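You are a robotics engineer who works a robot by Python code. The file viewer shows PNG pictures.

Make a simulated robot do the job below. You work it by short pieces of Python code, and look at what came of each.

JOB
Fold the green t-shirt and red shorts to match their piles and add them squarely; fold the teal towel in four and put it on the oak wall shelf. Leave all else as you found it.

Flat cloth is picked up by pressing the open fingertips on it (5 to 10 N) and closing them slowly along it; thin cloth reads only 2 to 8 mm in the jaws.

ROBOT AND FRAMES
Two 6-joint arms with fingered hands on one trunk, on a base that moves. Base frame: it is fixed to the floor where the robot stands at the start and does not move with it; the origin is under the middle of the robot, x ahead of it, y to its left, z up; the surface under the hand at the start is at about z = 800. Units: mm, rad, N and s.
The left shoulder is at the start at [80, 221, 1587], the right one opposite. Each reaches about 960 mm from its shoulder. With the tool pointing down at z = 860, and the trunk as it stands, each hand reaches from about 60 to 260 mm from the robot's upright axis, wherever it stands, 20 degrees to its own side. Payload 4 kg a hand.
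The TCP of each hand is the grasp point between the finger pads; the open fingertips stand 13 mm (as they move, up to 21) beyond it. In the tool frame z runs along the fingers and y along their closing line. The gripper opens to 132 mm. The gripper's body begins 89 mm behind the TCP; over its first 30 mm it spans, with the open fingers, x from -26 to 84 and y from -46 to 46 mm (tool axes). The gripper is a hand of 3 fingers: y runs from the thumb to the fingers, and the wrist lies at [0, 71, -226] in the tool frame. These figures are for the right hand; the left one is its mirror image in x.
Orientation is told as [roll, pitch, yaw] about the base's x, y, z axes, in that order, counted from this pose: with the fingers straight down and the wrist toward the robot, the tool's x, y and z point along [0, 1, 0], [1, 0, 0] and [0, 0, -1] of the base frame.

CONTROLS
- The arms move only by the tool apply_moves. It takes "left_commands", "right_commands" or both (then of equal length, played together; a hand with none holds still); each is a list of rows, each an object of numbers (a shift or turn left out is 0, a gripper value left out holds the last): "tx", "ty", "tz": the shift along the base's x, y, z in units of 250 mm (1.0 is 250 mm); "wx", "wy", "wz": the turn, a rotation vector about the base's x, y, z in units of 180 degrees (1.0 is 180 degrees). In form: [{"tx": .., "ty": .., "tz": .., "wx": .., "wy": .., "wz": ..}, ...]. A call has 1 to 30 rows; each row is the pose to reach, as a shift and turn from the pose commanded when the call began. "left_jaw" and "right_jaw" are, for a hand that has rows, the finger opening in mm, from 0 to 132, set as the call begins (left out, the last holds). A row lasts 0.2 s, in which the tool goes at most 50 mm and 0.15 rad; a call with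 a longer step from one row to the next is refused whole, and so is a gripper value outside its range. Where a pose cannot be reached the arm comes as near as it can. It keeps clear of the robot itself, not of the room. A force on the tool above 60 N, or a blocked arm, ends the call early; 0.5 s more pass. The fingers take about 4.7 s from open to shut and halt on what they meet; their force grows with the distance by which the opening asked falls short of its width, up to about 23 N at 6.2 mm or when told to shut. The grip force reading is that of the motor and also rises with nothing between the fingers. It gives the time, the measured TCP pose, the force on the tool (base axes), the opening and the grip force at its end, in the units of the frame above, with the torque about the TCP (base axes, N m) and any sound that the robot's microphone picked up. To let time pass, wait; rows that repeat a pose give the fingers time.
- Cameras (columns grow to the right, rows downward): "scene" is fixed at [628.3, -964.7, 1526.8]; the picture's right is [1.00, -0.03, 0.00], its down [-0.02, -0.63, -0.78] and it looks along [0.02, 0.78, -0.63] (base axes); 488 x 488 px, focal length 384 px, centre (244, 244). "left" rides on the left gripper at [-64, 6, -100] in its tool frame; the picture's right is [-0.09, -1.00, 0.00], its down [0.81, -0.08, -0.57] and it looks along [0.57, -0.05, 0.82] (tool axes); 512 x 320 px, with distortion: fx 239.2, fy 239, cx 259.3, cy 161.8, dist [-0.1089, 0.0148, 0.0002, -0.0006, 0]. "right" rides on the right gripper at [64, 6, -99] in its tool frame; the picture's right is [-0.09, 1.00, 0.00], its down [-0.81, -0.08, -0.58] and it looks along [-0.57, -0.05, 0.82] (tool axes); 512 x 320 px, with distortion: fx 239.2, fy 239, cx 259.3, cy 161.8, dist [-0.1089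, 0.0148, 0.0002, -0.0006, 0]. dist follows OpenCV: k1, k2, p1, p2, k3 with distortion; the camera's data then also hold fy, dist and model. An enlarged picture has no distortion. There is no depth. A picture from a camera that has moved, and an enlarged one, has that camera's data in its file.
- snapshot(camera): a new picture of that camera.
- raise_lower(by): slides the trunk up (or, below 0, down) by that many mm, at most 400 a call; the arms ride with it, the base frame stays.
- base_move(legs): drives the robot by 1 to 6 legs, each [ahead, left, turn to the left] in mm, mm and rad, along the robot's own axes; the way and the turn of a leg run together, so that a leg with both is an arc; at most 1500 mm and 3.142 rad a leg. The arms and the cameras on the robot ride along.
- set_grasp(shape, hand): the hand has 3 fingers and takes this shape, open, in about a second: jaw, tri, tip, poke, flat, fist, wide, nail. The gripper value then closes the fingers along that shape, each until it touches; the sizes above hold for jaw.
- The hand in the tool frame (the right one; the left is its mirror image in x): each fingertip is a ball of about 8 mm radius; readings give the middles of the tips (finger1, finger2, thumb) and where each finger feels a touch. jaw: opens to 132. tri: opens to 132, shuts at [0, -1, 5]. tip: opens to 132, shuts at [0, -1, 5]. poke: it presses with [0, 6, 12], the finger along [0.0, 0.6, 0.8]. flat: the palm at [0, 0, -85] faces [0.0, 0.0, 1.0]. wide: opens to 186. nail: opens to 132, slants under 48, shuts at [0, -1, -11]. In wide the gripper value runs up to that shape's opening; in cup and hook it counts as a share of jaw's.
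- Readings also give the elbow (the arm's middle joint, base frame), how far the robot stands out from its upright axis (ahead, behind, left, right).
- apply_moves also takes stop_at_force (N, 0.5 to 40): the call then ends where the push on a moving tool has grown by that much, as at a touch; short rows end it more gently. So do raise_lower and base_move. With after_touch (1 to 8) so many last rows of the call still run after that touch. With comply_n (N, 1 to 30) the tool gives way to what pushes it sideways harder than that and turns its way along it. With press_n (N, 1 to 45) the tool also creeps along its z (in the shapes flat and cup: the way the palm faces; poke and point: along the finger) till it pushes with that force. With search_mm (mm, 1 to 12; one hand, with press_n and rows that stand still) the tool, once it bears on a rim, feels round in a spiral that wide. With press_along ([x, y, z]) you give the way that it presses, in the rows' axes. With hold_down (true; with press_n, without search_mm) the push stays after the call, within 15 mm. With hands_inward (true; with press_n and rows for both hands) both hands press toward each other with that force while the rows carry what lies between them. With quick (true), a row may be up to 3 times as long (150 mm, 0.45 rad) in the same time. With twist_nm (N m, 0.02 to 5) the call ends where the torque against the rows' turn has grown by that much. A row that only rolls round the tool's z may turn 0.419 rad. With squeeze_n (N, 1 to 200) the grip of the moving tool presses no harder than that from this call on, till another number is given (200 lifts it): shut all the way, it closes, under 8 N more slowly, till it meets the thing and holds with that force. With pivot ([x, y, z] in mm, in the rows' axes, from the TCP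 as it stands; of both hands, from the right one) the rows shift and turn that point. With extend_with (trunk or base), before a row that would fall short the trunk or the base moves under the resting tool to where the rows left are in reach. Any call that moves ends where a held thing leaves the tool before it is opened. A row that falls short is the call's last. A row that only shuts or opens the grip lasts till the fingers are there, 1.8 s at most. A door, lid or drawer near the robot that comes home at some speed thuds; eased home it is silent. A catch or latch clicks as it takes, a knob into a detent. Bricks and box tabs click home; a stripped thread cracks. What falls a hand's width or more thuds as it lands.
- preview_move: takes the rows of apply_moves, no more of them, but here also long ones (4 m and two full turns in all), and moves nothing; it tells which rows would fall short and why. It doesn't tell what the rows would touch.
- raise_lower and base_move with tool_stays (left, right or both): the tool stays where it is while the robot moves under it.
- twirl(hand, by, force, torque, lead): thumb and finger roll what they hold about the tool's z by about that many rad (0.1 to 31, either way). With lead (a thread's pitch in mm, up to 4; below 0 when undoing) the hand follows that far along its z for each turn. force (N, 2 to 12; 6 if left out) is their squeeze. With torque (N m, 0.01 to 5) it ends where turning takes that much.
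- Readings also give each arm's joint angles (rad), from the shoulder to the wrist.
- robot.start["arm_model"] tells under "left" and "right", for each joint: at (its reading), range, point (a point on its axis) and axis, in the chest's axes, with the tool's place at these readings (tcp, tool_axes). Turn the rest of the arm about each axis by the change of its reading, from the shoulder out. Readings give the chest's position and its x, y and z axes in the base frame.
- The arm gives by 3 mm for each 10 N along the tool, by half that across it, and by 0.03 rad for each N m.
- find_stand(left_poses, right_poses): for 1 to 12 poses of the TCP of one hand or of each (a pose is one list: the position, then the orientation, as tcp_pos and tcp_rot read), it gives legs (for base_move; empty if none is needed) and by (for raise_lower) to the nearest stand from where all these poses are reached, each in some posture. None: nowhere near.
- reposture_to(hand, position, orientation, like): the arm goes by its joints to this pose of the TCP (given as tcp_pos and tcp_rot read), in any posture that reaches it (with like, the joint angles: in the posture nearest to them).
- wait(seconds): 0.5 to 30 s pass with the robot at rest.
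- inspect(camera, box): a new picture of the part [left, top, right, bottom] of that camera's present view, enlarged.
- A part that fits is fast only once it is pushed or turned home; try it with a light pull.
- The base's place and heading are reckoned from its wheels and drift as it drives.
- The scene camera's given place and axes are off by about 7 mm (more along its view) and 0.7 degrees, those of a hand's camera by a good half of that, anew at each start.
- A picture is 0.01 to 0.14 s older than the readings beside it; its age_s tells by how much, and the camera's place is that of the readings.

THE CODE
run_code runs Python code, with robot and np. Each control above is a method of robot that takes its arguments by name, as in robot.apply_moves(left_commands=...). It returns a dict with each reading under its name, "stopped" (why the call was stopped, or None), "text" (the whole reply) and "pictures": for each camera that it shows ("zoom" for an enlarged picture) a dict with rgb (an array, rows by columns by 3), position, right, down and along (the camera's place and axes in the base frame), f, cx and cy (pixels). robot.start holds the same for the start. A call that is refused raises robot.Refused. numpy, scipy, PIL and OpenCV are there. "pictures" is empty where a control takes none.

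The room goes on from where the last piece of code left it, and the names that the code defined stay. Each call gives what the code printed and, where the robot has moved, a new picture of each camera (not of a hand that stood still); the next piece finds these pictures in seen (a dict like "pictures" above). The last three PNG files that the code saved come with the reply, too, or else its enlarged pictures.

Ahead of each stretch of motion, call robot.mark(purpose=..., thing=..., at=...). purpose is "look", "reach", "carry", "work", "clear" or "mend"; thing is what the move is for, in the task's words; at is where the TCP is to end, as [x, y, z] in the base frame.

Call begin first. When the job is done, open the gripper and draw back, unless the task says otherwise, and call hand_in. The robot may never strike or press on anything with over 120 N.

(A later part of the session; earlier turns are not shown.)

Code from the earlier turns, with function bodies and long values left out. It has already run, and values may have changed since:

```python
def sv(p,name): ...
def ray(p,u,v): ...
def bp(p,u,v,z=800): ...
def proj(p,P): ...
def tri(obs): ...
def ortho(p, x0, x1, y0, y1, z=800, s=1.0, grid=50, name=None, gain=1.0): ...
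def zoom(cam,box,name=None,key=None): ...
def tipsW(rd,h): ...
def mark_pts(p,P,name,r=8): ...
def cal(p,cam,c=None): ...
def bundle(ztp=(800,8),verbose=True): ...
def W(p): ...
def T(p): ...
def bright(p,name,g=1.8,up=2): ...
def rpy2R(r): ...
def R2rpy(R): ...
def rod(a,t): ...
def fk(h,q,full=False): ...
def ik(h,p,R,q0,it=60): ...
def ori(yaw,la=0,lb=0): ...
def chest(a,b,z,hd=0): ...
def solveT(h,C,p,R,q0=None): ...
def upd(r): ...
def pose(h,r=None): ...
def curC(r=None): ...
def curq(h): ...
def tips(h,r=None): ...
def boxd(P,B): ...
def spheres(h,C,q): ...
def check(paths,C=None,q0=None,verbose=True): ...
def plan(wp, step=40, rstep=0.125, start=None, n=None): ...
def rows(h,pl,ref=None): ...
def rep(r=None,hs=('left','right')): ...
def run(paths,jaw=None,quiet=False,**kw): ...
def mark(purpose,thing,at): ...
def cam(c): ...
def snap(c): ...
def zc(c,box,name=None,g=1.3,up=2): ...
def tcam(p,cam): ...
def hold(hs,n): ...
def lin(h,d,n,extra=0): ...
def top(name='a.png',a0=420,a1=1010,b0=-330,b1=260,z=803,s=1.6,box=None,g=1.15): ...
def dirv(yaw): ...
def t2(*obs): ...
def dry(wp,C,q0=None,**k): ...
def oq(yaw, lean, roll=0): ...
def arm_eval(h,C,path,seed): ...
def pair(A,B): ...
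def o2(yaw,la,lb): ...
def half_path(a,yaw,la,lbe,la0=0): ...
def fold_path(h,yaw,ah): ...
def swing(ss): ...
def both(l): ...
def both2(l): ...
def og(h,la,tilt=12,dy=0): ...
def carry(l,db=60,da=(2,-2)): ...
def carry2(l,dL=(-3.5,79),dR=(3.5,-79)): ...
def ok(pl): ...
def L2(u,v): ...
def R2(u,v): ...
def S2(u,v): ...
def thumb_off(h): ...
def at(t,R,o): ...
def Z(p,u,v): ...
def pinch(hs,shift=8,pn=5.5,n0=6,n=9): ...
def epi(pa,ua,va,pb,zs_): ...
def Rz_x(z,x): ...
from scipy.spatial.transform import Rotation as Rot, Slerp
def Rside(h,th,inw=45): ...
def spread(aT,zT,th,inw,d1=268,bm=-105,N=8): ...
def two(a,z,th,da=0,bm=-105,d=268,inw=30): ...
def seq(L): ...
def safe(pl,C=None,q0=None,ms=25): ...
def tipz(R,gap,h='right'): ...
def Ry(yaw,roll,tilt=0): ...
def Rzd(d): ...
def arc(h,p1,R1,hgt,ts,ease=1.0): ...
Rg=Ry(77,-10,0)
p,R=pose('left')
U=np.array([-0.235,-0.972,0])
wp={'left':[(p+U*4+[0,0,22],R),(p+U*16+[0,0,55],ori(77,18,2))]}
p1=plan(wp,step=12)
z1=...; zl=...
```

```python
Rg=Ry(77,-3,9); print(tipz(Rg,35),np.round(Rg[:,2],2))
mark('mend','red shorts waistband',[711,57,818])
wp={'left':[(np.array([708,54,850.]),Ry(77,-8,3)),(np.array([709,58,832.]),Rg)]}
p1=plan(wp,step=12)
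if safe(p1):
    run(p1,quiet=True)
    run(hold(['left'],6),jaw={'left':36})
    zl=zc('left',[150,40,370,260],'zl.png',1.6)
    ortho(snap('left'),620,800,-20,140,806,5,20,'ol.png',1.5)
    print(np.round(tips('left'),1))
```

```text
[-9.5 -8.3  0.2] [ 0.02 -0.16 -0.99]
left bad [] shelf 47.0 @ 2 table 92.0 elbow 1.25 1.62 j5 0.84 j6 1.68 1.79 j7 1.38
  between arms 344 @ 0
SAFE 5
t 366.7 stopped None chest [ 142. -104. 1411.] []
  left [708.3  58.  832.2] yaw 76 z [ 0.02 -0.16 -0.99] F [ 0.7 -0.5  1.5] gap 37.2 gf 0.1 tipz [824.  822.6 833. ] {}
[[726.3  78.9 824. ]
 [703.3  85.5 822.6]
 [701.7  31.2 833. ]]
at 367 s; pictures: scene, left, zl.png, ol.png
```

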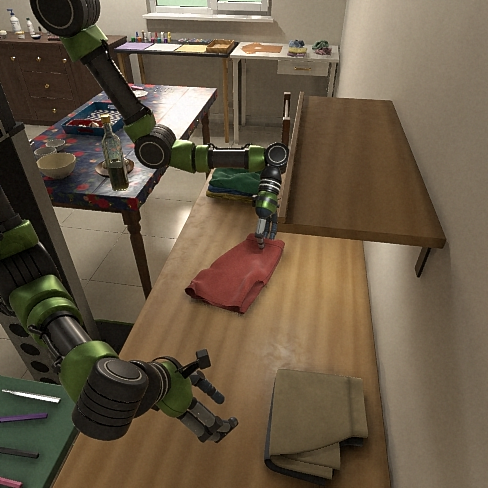

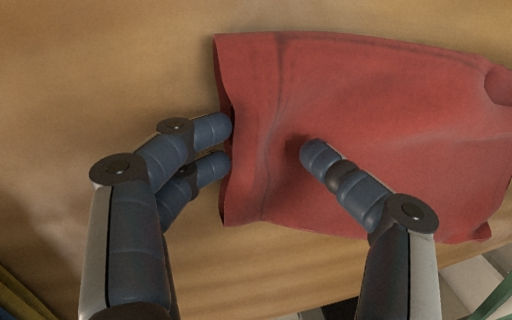

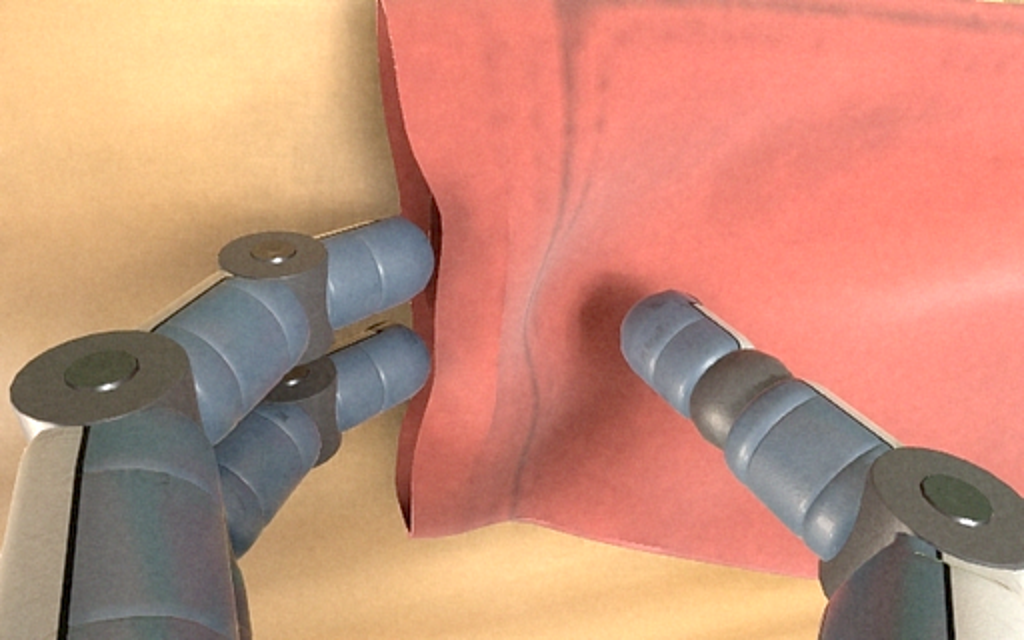

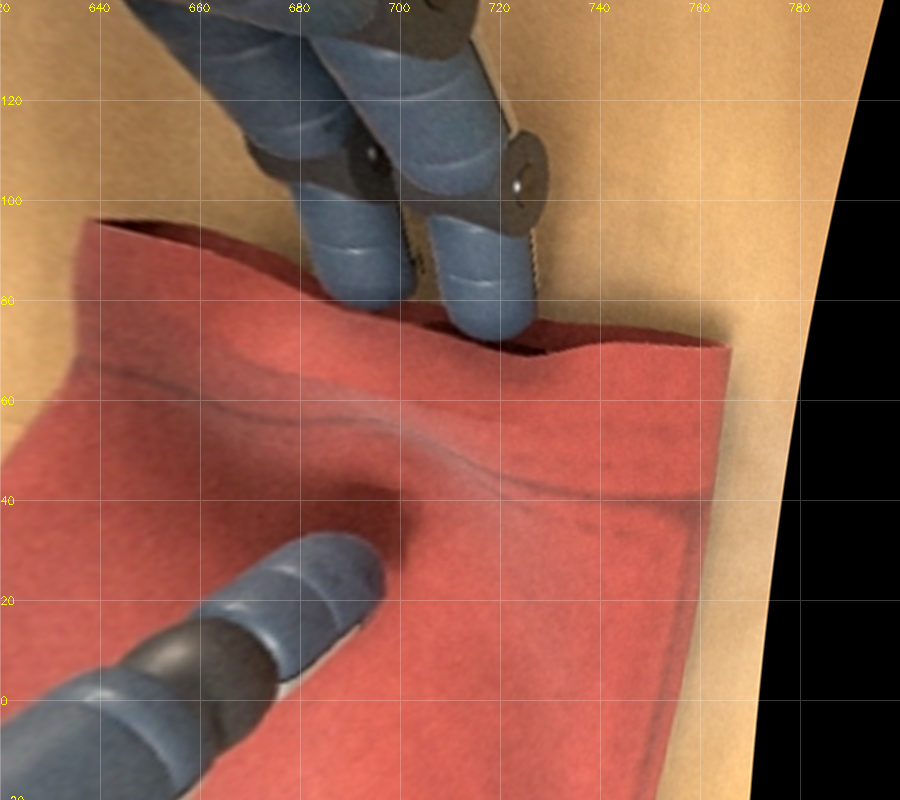

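```python
wp={'left':[(np.array([710.5,68,832.]),Rg),(np.array([710.5,68,821.]),Rg)]}
run(plan(wp,step=10),quiet=True)
run(hold(['left'],5),press_n=6,press_along=[0,0,-1]); print(np.round(tips('left'),1))
pinch(['left'],shift=13,pn=6,n0=1,n=10)
zl=zc('left',[150,40,370,260],'zl.png',1.6)
```

```text
t 369.4 stopped None chest [ 142. -104. 1411.] []
  left [710.8  68.6 817.9] yaw 77 z [ 0.01 -0.16 -0.99] F [-0.8  1.3  5.7] gap 37.2 gf 0.1 tipz [809.8 810.2 818.6] {'left_touch': [None, [16.2, 24.9, 14.0], None]}
[[728.5  89.8 809.8]
 [705.1  95.  810.2]
 [704.5  41.7 818.6]]
t 372.5 stopped None chest [ 142. -104. 1411.] []
  left [707.9  54.8 817.3] yaw 77 z [ 0.02 -0.16 -0.99] F [0.7 0.5 5.3] gap 3.2 gf 22.8 tipz [812.7 811.7 815.4] {}
left tips tool [[-11.8, 4.1, 4.7], [12.3, 7.5, 3.8], [0.0, -9.4, 3.4]]
at 373 s; pictures: scene, left, zl.png
```

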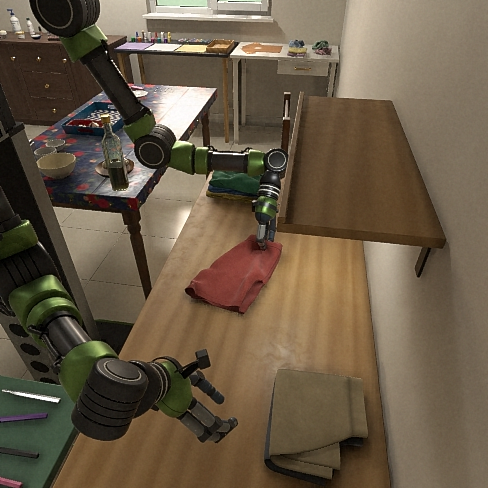

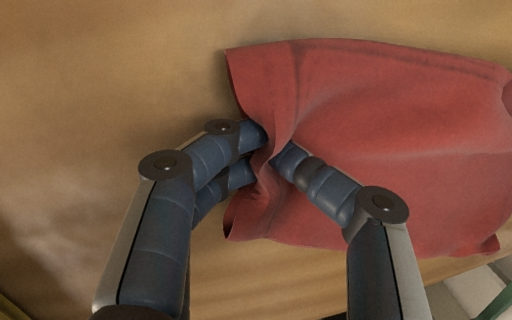

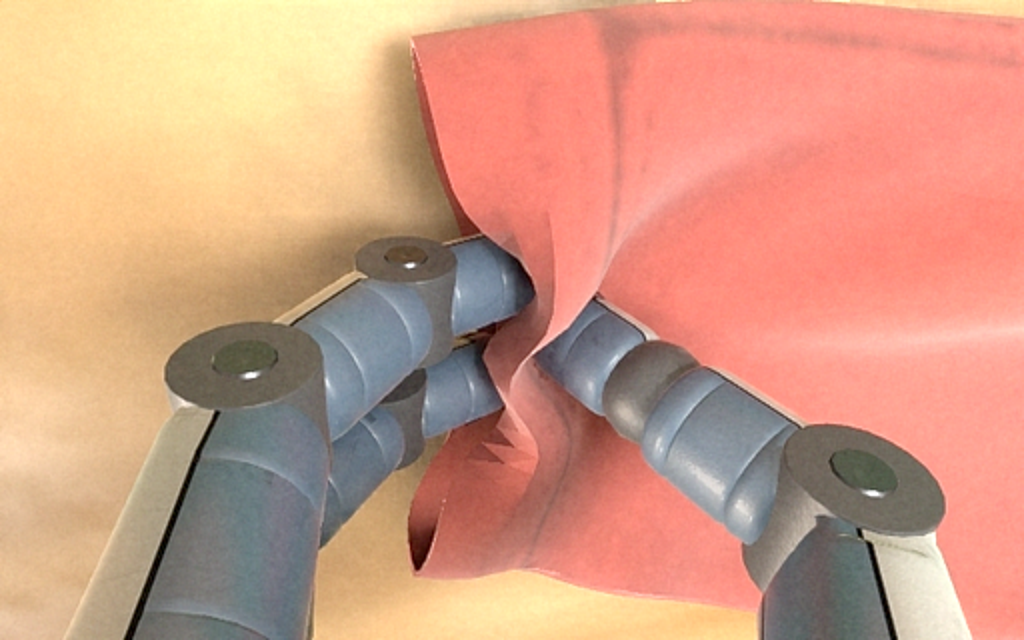

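```python
p0,R0=pose('left')
pe=np.array([712,80,0])+U*312+[0,0,838]
ts=np.linspace(0,1,13)[1:]
A=arc('left',pe,Ry(77,-12,-48),105,ts)
sl=Slerp([0,0.3,0.55,1],Rot.from_matrix([R0,Ry(77,-22,-5),Ry(77,-25,-22),Ry(77,-14,-48)]))
A=[(p,sl(t).as_matrix()) for (p,_),t in zip(A,ts)]
p1=plan({'left':A[:11]},step=22)
check(plan({'left':A},step=22))
if safe(p1):
    mark('work','red shorts',list(pe))
    run(p1)
    z1=zc('scene',[160,215,310,365],'z1.png',1.2)
    zl=zc('left',[100,0,450,300],'zl.png',1.5)
```

```text
left bad [] shelf 50.0 @ 2 table 61.0 elbow 0.89 1.9 j5 0.82 j6 1.36 1.75 j7 2.32
  between arms 85 @ 19
left bad [] shelf 50.0 @ 2 table 90.0 elbow 1.15 1.89 j5 0.82 j6 1.43 1.75 j7 2.25
  between arms 103 @ 18
SAFE 19
t 377.0 stopped None chest [ 142. -105. 1411.] []
  left [ 639.7 -218.4  862.1] yaw 91 z [ 0.35  0.62 -0.7 ] F [-1.5  1.5 -0.4] gap 1.8 gf 22.9 tipz [864.7 861.  856.2] {}
at 377 s; pictures: scene, left, z1.png, zl.png
```

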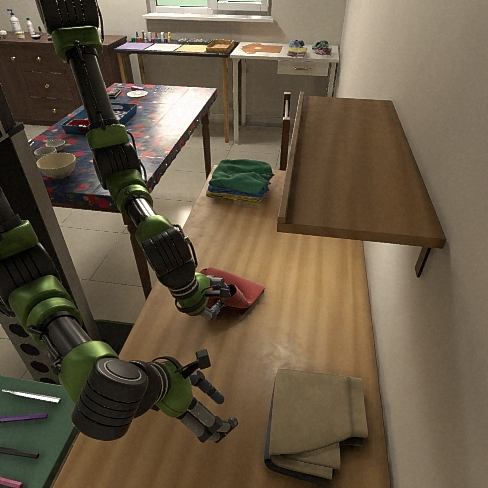

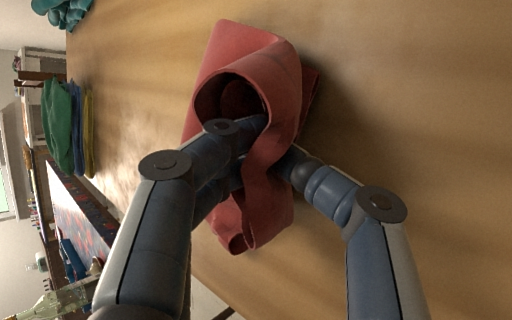

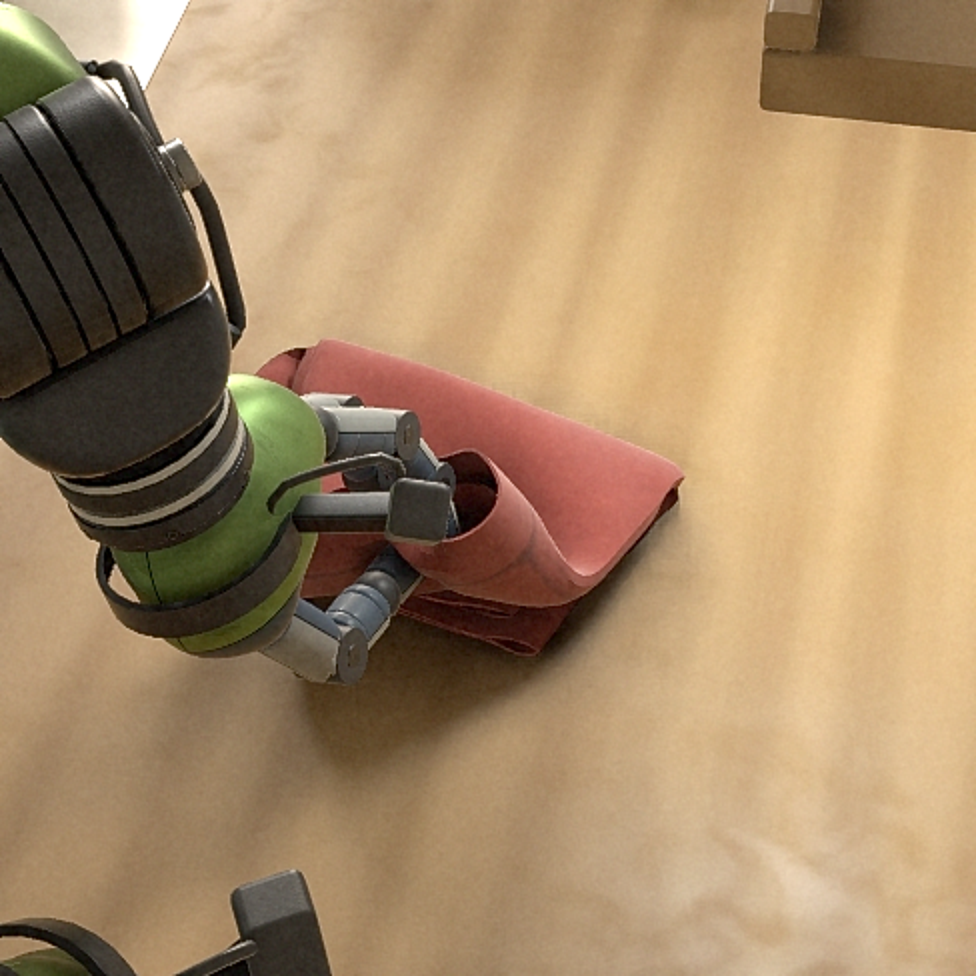

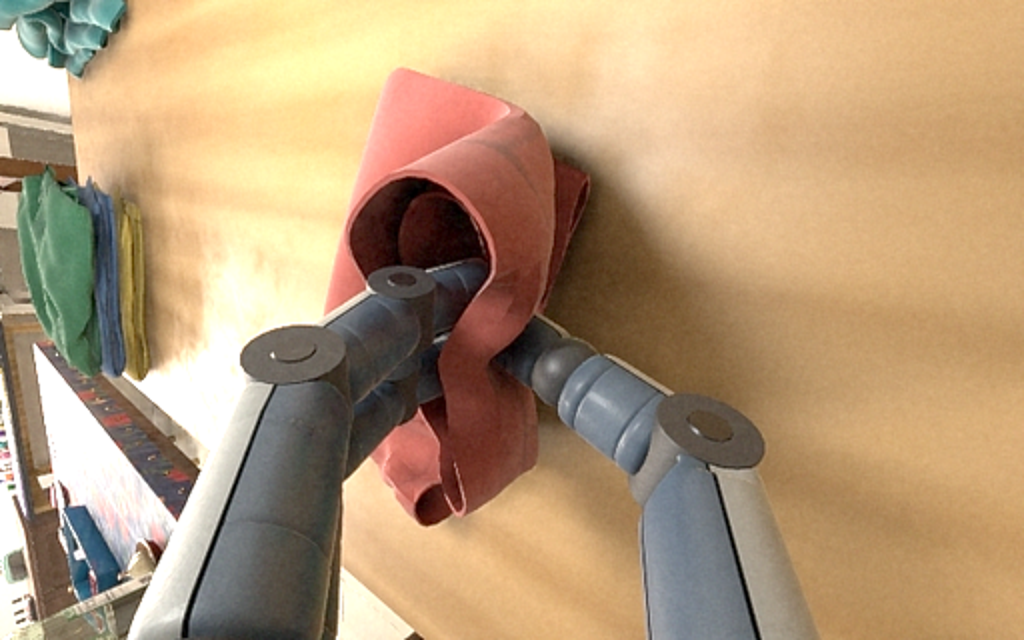

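```python
print('fold far',tri([Z(z1,683,476),Z(zl,402,68)]))
print('hem inner',tri([Z(z1,533,655),Z(zl,588,178)]))
print('bend',tri([Z(z1,590,578),Z(zl,512,106)]))
print('loop top',tri([Z(z1,480,455),Z(zl,372,195)]))
print('fold near',[np.round(bp(z1,322/2,342/2,z)).tolist() for z in (812,820,828)])
print('waist corners',[np.round(bp(zl,460/2,515/2,z)).tolist() for z in (840,855,870)],[np.round(bp(zl,425/2,525/2,z)).tolist() for z in (830,845,860)])
top('ts.png',480,800,-320,0,815,2.6)
```

```text
fold far (array([ 731.1, -124.5,  816.9]), [1.5, 1.5])
hem inner (array([ 687.3, -216.7,  810.6]), [1.4, 1.4])
bend (array([ 705. , -200.5,  837. ]), [0.0, 0.0])
loop top (array([ 669.8, -216. ,  904.7]), [4.4, 4.4])
fold near [[569.0, -63.0, 812.0], [571.0, -72.0, 820.0], [574.0, -80.0, 828.0]]
waist corners [[564.0, -198.0, 840.0], [577.0, -210.0, 855.0], [590.0, -222.0, 870.0]] [[540.0, -172.0, 830.0], [555.0, -186.0, 845.0], [570.0, -199.0, 860.0]]
at 377 s; pictures: ts.png
```

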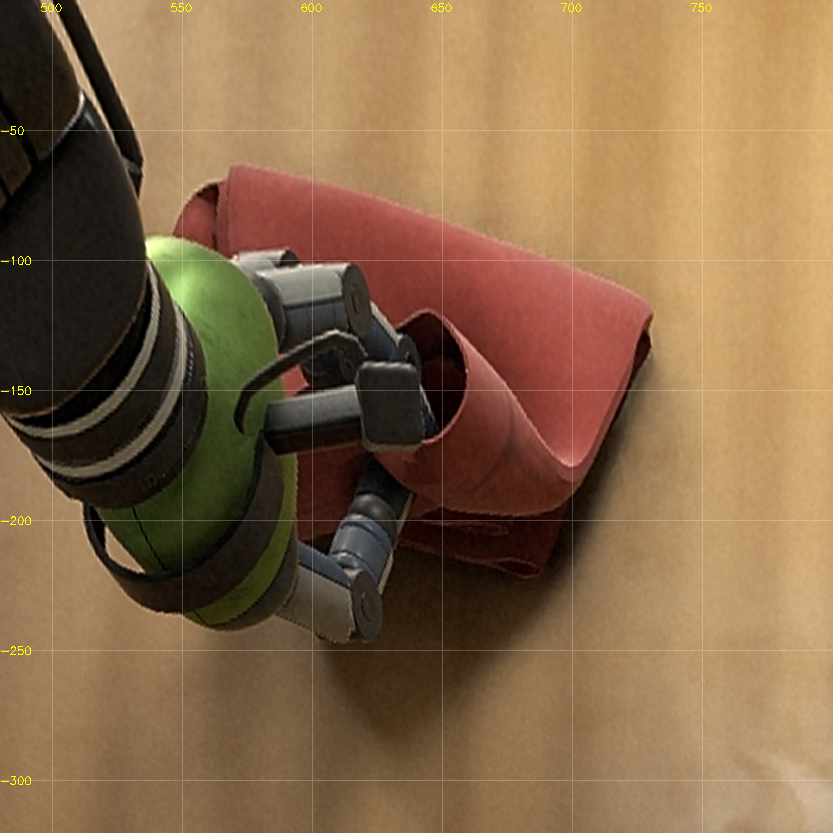

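```python
Re=Ry(77,-10,-53)
wp={'left':[(np.array([638,-238,845.]),Re),(np.array([637,-248,831.]),Re)]}
p1=plan(wp,step=10)
if safe(p1):
    run(p1,quiet=True)
    p,R=pose('left')
    mark('clear','red shorts',[625,-295,860])
    run({'left':[(p+np.array([0,0,1.2])*min(i+1,4),R) for i in range(5)]},jaw={'left':16},quiet=True)
    p,R=pose('left')
    p1=plan({'left':[(p+U*40+[0,0,4],R),(p+U*52+[0,0,22],R)]},step=10)
    if safe(p1): run(p1)
    z1=zc('scene',[160,235,300,375],'z1.png',1.2)
    zl=zc('left',[60,0,410,300],'zl.png',1.5)
```

```text
left bad [(5, np.float64(0.01))] shelf 155.0 @ 0 table 51.0 elbow 0.3 1.06 j5 0.31 j6 1.2 1.42 j7 2.42
  between arms 46 @ 4
SAFE 6
left bad [(0, np.float64(0.06)), (1, np.float64(0.09)), (2, np.float64(0.07)), (3, np.float64(0.09)), (4, np.float64(0.1)), (5, np.float64(0.1)), (6, np.float64(0.1)), (7, np.float64(0.09))] shelf 166.0 @ 0 table 54.0 elbow 0.25 0.43 j5 0.3 j6 1.19 1.33 j7 2.45
  between arms 15 @ 7
['left hand would fall short: row 2, 3, 4, 5, 6, 7, 8 (row 2: the arm is stretched; short by 11.0 mm and 0.0 rad; the last pose is in reach with the trunk moved by -50.0 mm; with extend_with the robot looks for a place from which the rows are in reach)']
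NOT SAFE 8
at 380 s; pictures: scene, left, z1.png, zl.png
```

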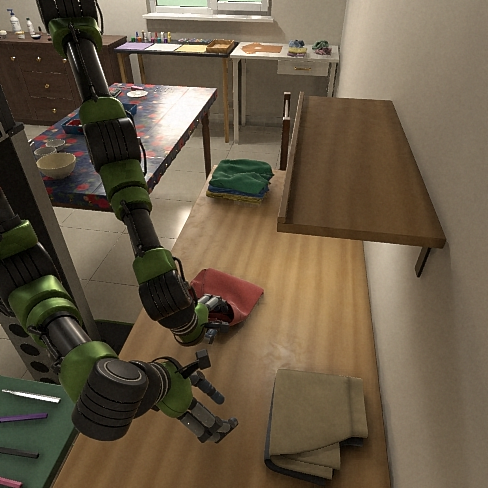

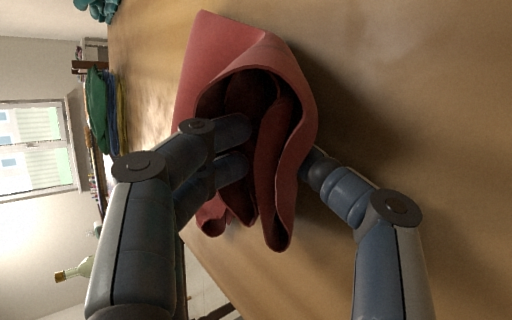

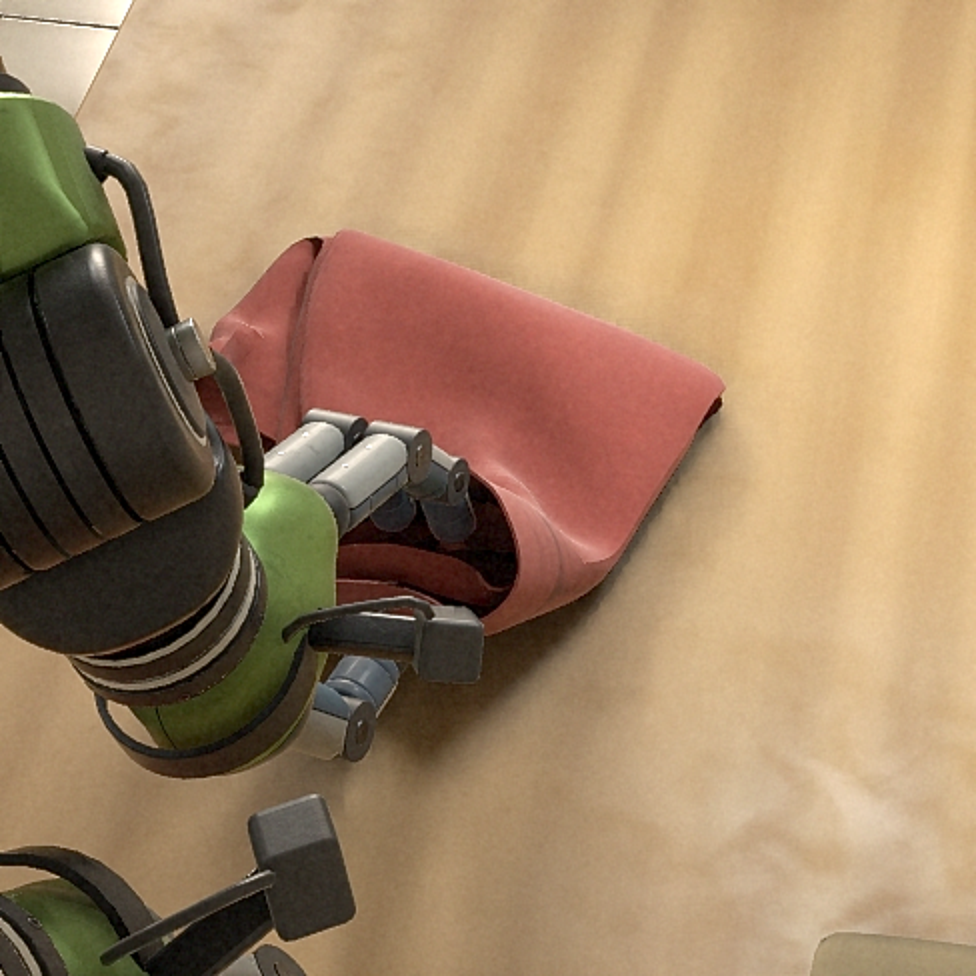

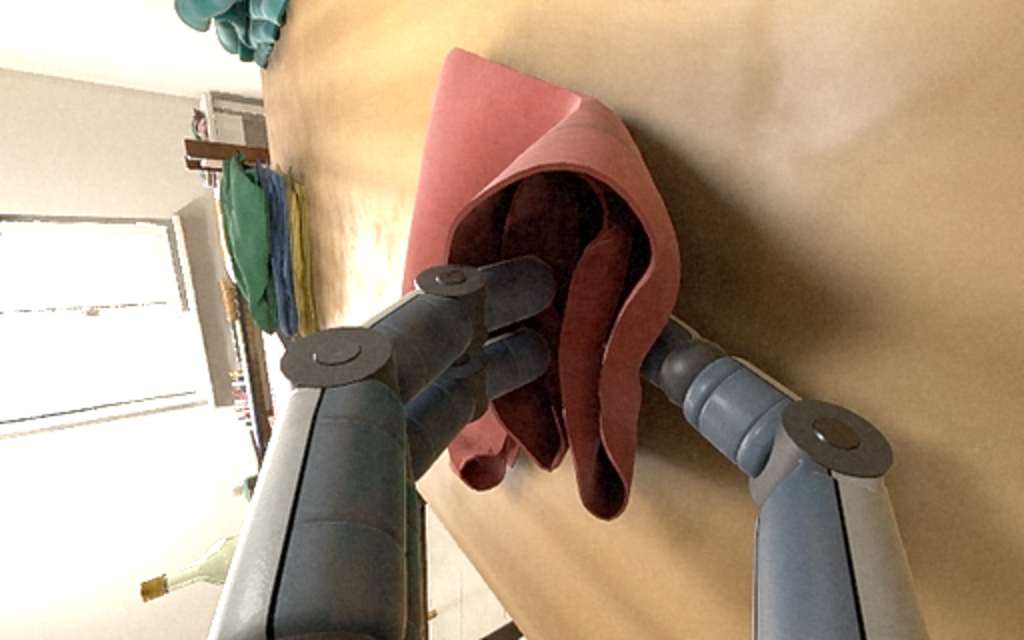

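```python
p,R=pose('left'); pr,Rr=pose('right')
wp={'left':[(p+U*20+[0,0,0],Ry(77,-13,-42)),(p+U*44+[0,0,2],Ry(77,-16,-30)),(p+U*50+[0,0,50],Ry(77,-20,-15))],'right':[(pr+[10,-25,3],Rr),(pr+[20,-55,8],Rr),(pr+[25,-75,12],Rr)]}
p1=plan(wp,step=14)
if safe(p1):
    run(p1)
    z1=zc('scene',[160,235,300,375],'z1.png',1.2)
    zl=zc('left',[60,0,410,300],'zl.png',1.5)
```

```text
left bad [] shelf 149.0 @ 9 table 55.0 elbow 0.48 1.41 j5 0.27 j6 1.22 1.28 j7 2.39
right bad [(2, np.float64(0.0)), (3, np.float64(0.01)), (4, np.float64(0.01)), (5, np.float64(0.02)), (6, np.float64(0.02)), (7, np.float64(0.02)), (8, np.float64(0.02)), (9, np.float64(0.02))] shelf 188.0 @ 0 table 135.0 elbow 1.27 1.5 j5 0.81 j6 1.96 1.96 j7 0.37
  between arms 60 @ 0
SAFE 10
t 382.8 stopped None chest [ 142. -106. 1412.] []
  left [ 625.6 -296.8  886.3] yaw 82 z [ 0.38  0.18 -0.91] F [-1.1  0.9  0.2] gap 16.4 gf 0.1 tipz [890.2 882.  878.4] {}
  right [ 729.8 -584.4  912.1] yaw -63 z [ 0.64  0.16 -0.75] F [ 1.1  0.1 -0.3] gap 40.0 gf 0.1 tipz [921.6 905.3 903.3] {}
at 383 s; pictures: scene, right, left, z1.png, zl.png
```

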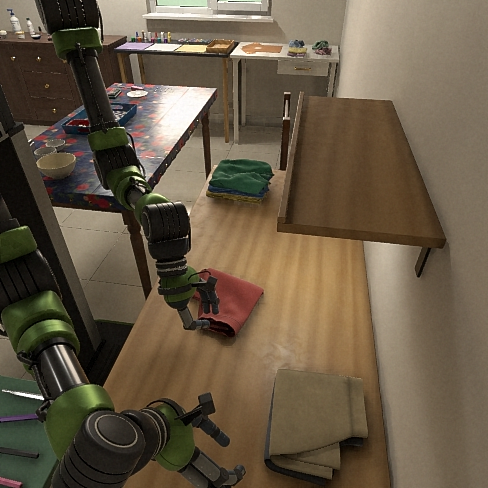

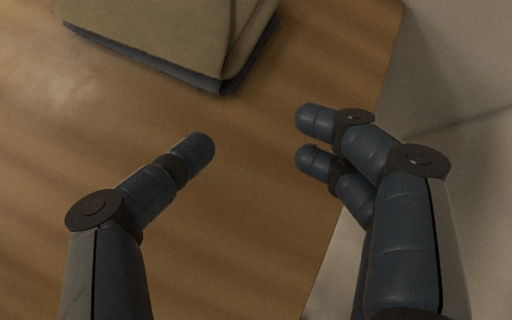

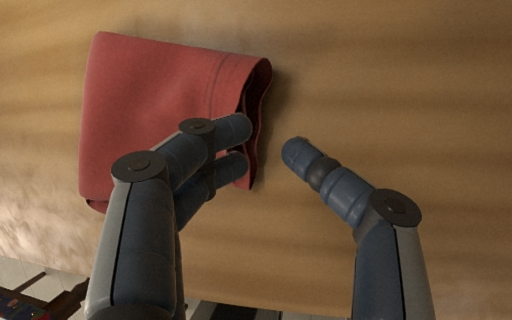

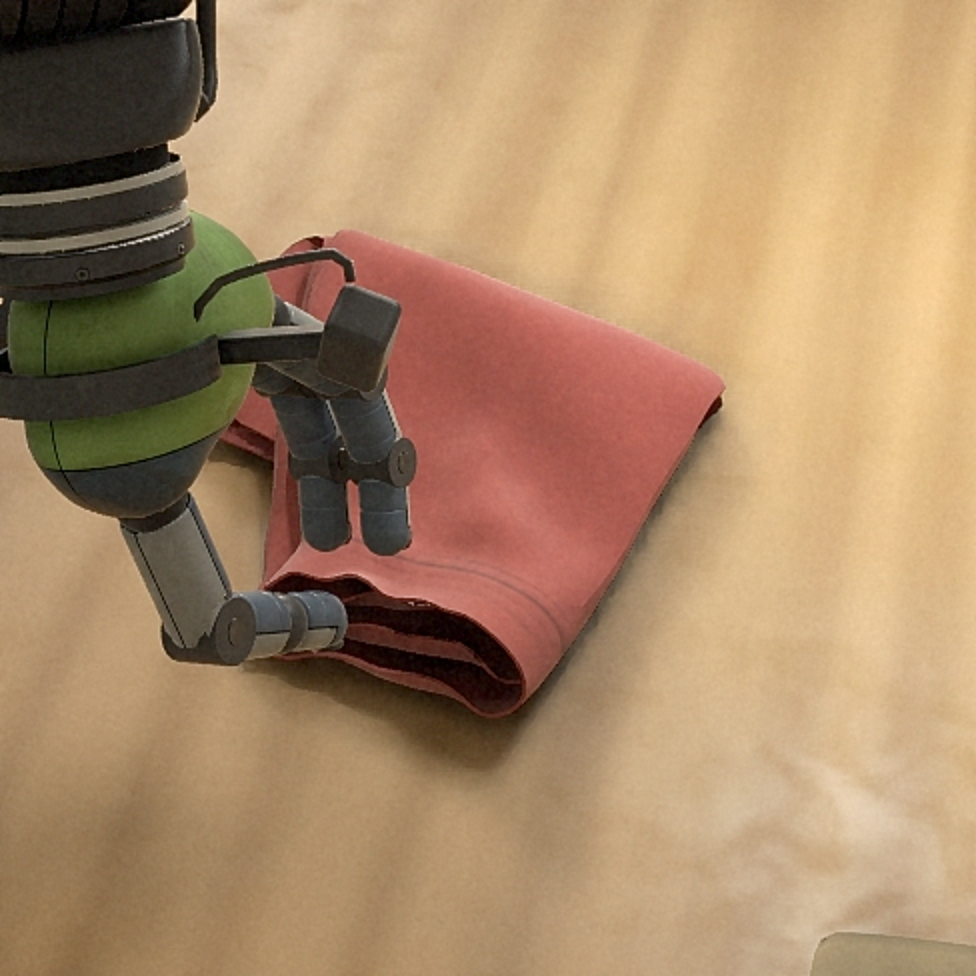

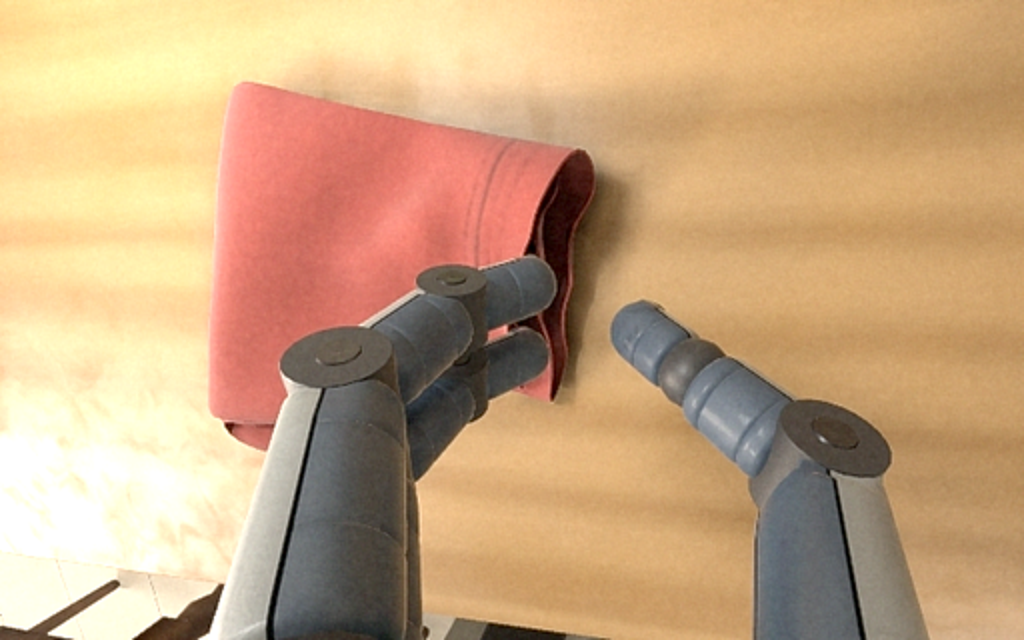

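```python
print('waist end',tri([Z(z1,500,716),Z(zl,592,170)]),'fold far',tri([Z(z1,724,385),Z(zl,243,83)]),'fold near',tri([Z(z1,340,230),Z(zl,212,412)]))
Rg=Ry(-107,8,-18); print(tipz(Rg,36),np.round(Rg[:,2],2))
wp={'left':[(np.array([620,-200,930.]),ori(85,25,0)),(np.array([620,40,940.]),ori(88,28,0)),(np.array([630,230,950.]),ori(90,34,5))],
    'right':[(np.array([690,-480,925.]),ori(-70,38,10)),(np.array([660,-290,920.]),ori(-90,28,0)),(np.array([648,-112,872.]),Rg)]}
p1=plan(wp,step=35)
if safe(p1):
    mark('reach','red shorts fold',[648,-112,872])
    run(p1,jaw={'right':38})
    zr=zc('right',[110,0,450,300],'zr.png',1.5)
    ortho(snap('right'),520,780,-300,-40,818,3.4,20,'or.png',1.5)
```

```text
waist end (array([ 677.3, -291.3,  818.7]), [1.9, 1.9]) fold far (array([ 728.9, -132.6,  817.6]), [1.2, 1.2]) fold near (array([567.4, -63.9, 811.4]), [0.7, 0.7])
[  4.9   1.6 -12. ] [ 0.04 -0.33 -0.94]
left bad [] shelf 137.0 @ 17 table 148.0 elbow 1.52 2.17 j5 0.83 j6 1.27 1.77 j7 2.11
right bad [(0, np.float64(0.04)), (1, np.float64(0.05)), (2, np.float64(0.03))] shelf 85.0 @ 17 table 127.0 elbow 1.36 2.03 j5 0.94 j6 1.46 1.96 j7 2.37
  between arms 130 @ 0
SAFE 18
t 387.7 stopped None chest [ 141. -102. 1412.] []
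  left [629.3 230.5 948.9] yaw 92 z [ 0.56  0.08 -0.83] F [-0.6  1.1  0.3] gap 16.4 gf 0.1 tipz [953.4 939.9 943.9] {}
  right [ 648.7 -112.1  872.1] yaw -110 z [ 0.04 -0.33 -0.94] F [ 0.1  0.3 -0.4] gap 38.0 gf 0.1 tipz [877.4 874.  860.1] {}
at 388 s; pictures: scene, right, left, zr.png, or.png
```

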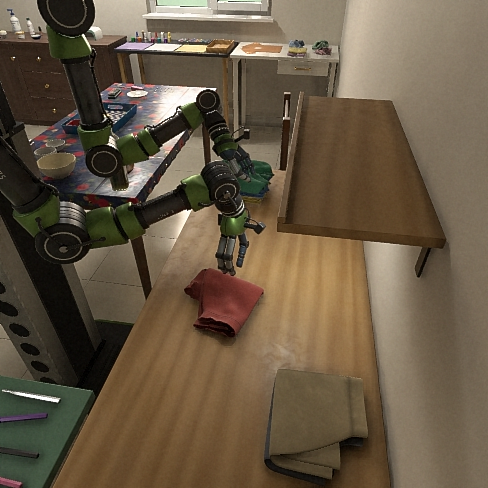

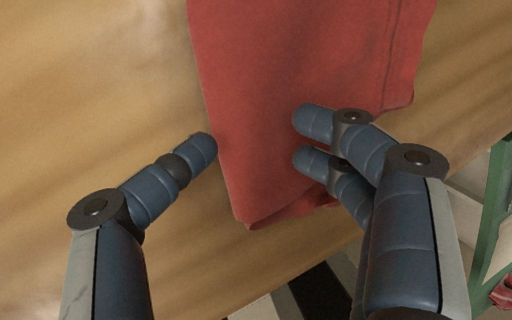

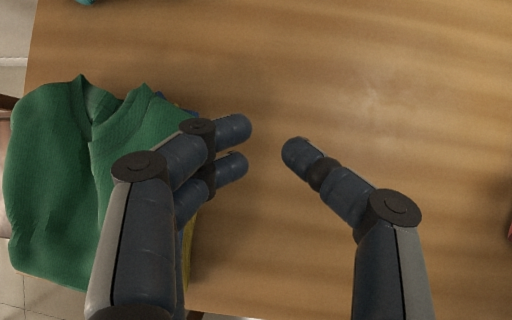

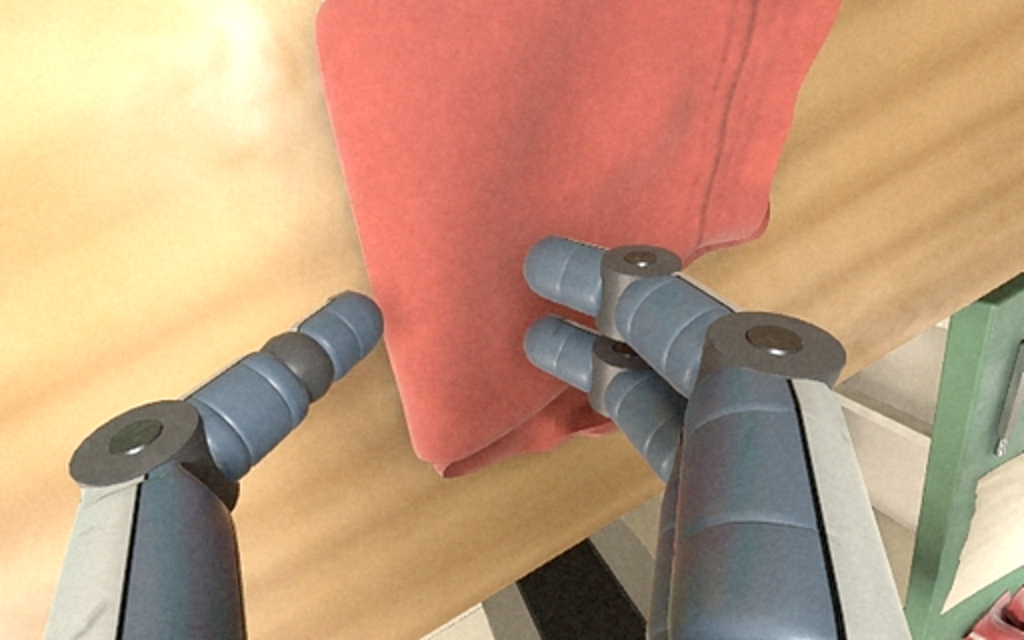

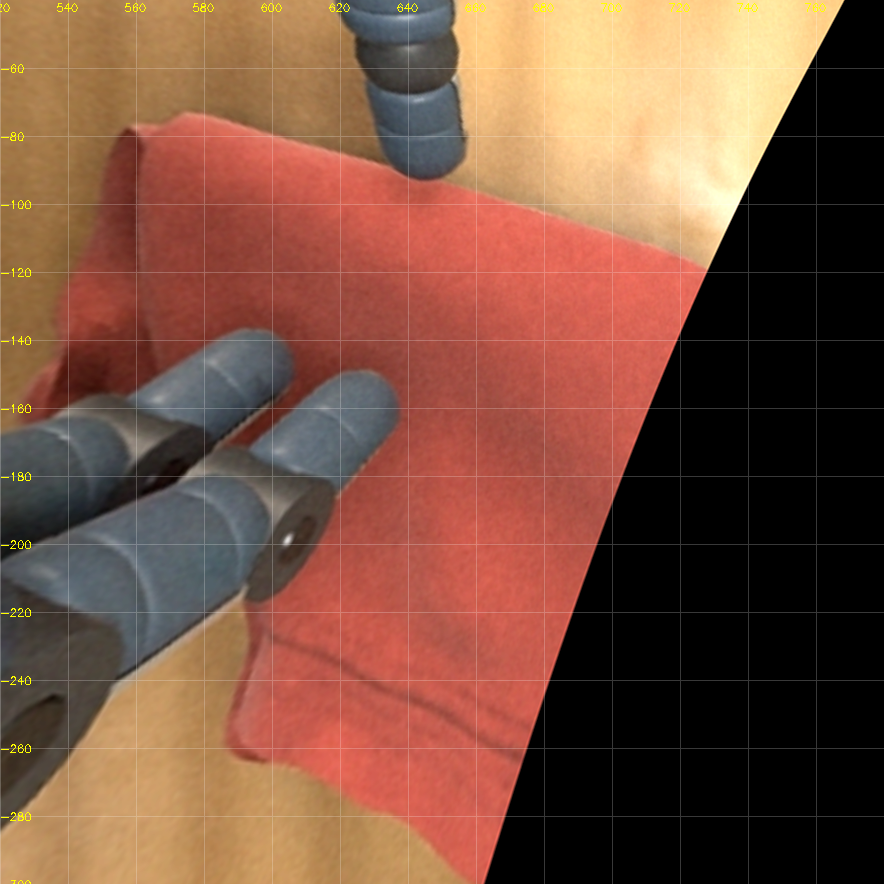

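```python
Rg=Ry(-106,3,-17); print(tipz(Rg,38),np.round(Rg[:,1],2))
wp={'right':[(np.array([644,-107,845.]),Rg),(np.array([644,-107.5,826.]),Rg)]}
p1=plan(wp,step=14)
if safe(p1):
    mark('reach','red shorts fold',[644,-108,821])
    run(p1,quiet=True)
    run(hold(['right'],5),press_n=5,press_along=[0,0,-1]); print(np.round(tips('right'),1))
    pinch(['right'],shift=-12,pn=5,n0=1,n=11)
    zr=zc('right',[110,0,450,300],'zr.png',1.5)
    z1=zc('scene',[160,235,300,375],'z1.png',1.2)
```

```text
[  3.7   2.5 -12. ] [-0.28 -0.92  0.29]
right bad [] shelf 85.0 @ 0 table 83.0 elbow 1.48 1.6 j5 0.26 j6 1.39 1.46 j7 2.36
  between arms 211 @ 0
SAFE 5
t 390.7 stopped None chest [ 141. -102. 1412.] []
  right [ 644.2 -106.7  821.9] yaw -107 z [-0.03 -0.29 -0.96] F [-1.3  1.   5.4] gap 37.4 gf 0.0 tipz [825.7 824.3 810.4] {'right_touch': [None, None, [-4.7, -28.5, 14.1]]}
[[ 646.9 -136.1  825.7]
 [ 624.7 -129.5  824.3]
 [ 651.5  -83.3  810.4]]
t 394.0 stopped None chest [ 141. -102. 1412.] []
  right [ 640.6 -119.8  820.3] yaw -107 z [-0.03 -0.3  -0.95] F [ 0.4 -0.6  5.8] gap 6.6 gf 22.7 tipz [818.1 816.9 813.4] {}
right tips tool [[11.6, 6.3, 4.9], [-12.2, 6.5, 4.9], [0.6, -13.7, 3.0]]
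at 394 s; pictures: scene, right, zr.png, z1.png
```

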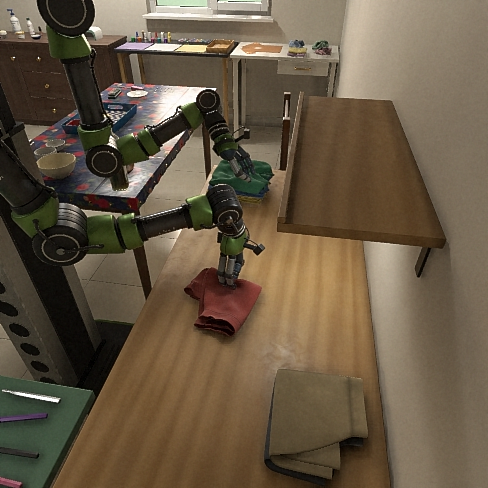

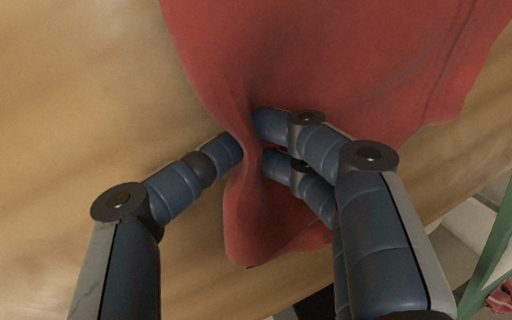

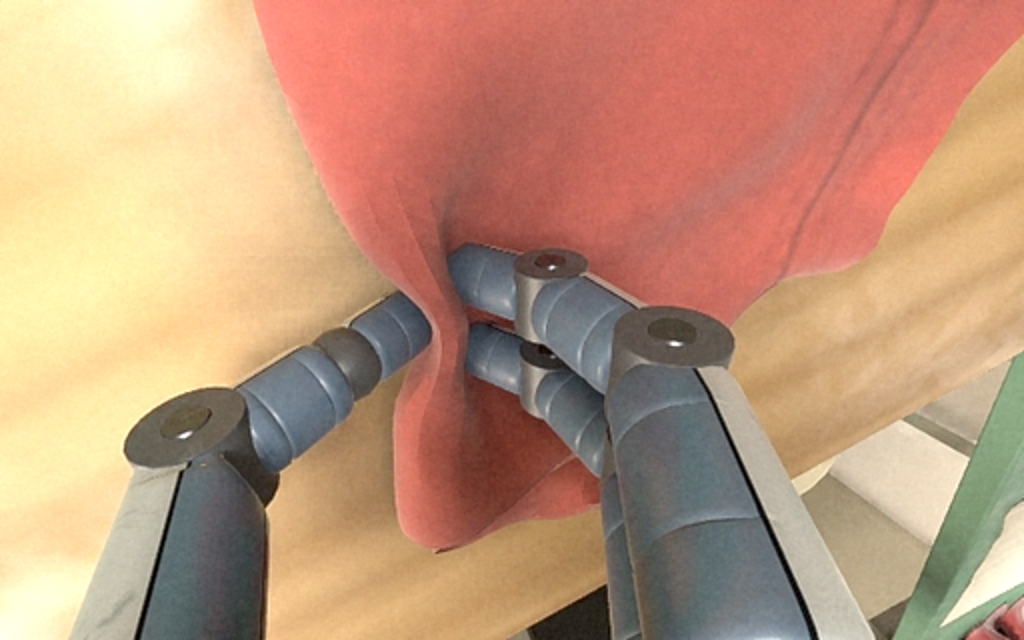

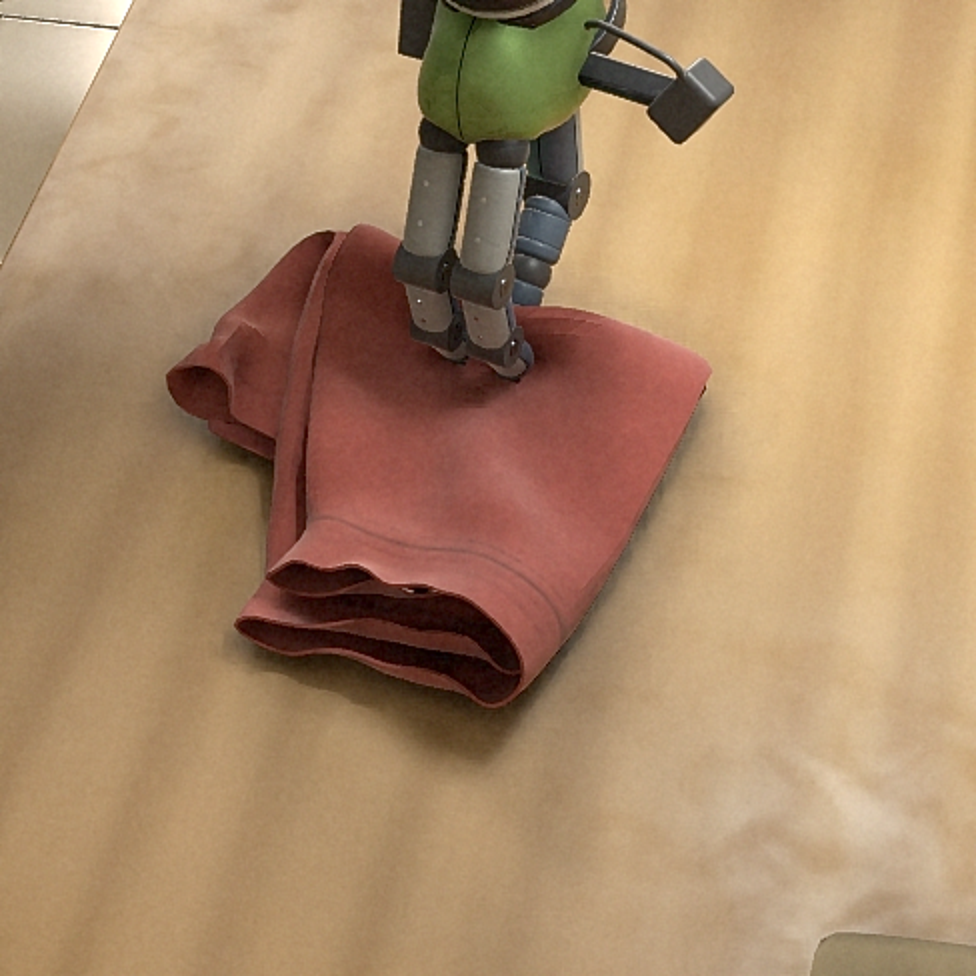

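```python
p,R=pose('right')
wp={'right':[(p+[-4,-12,60],Ry(-106,8,-22)),(np.array([630,-170,955.]),Ry(-92,22,-30)),(np.array([660,-290,995.]),Ry(-48,22,-42)),(np.array([760,-442,1005.]),Ry(0,0,-58))]}
p1=plan(wp,step=30)
if safe(p1):
    mark('carry','red shorts',[790,-442,850])
    run(p1)
    z1=zc('scene',[190,270,400,488],'z1.png',1.2)
    zr=zc('right',[60,0,450,320],'zr.png',1.5)
```

```text
right bad [] shelf 90.0 @ 1 table 93.0 elbow 1.54 2.22 j5 0.22 j6 1.43 1.86 j7 2.34
  between arms 216 @ 2
SAFE 20
t 399.1 stopped None chest [ 142. -103. 1412.] []
  right [ 759.6 -442.5 1002.5] yaw 0 z [ 0.85 -0.   -0.53] F [ 1.4 -0.3 -1.4] gap 6.2 gf 23.0 tipz [1005.2 1004.6  989.3] {}
at 400 s; pictures: scene, right, z1.png, zr.png
```

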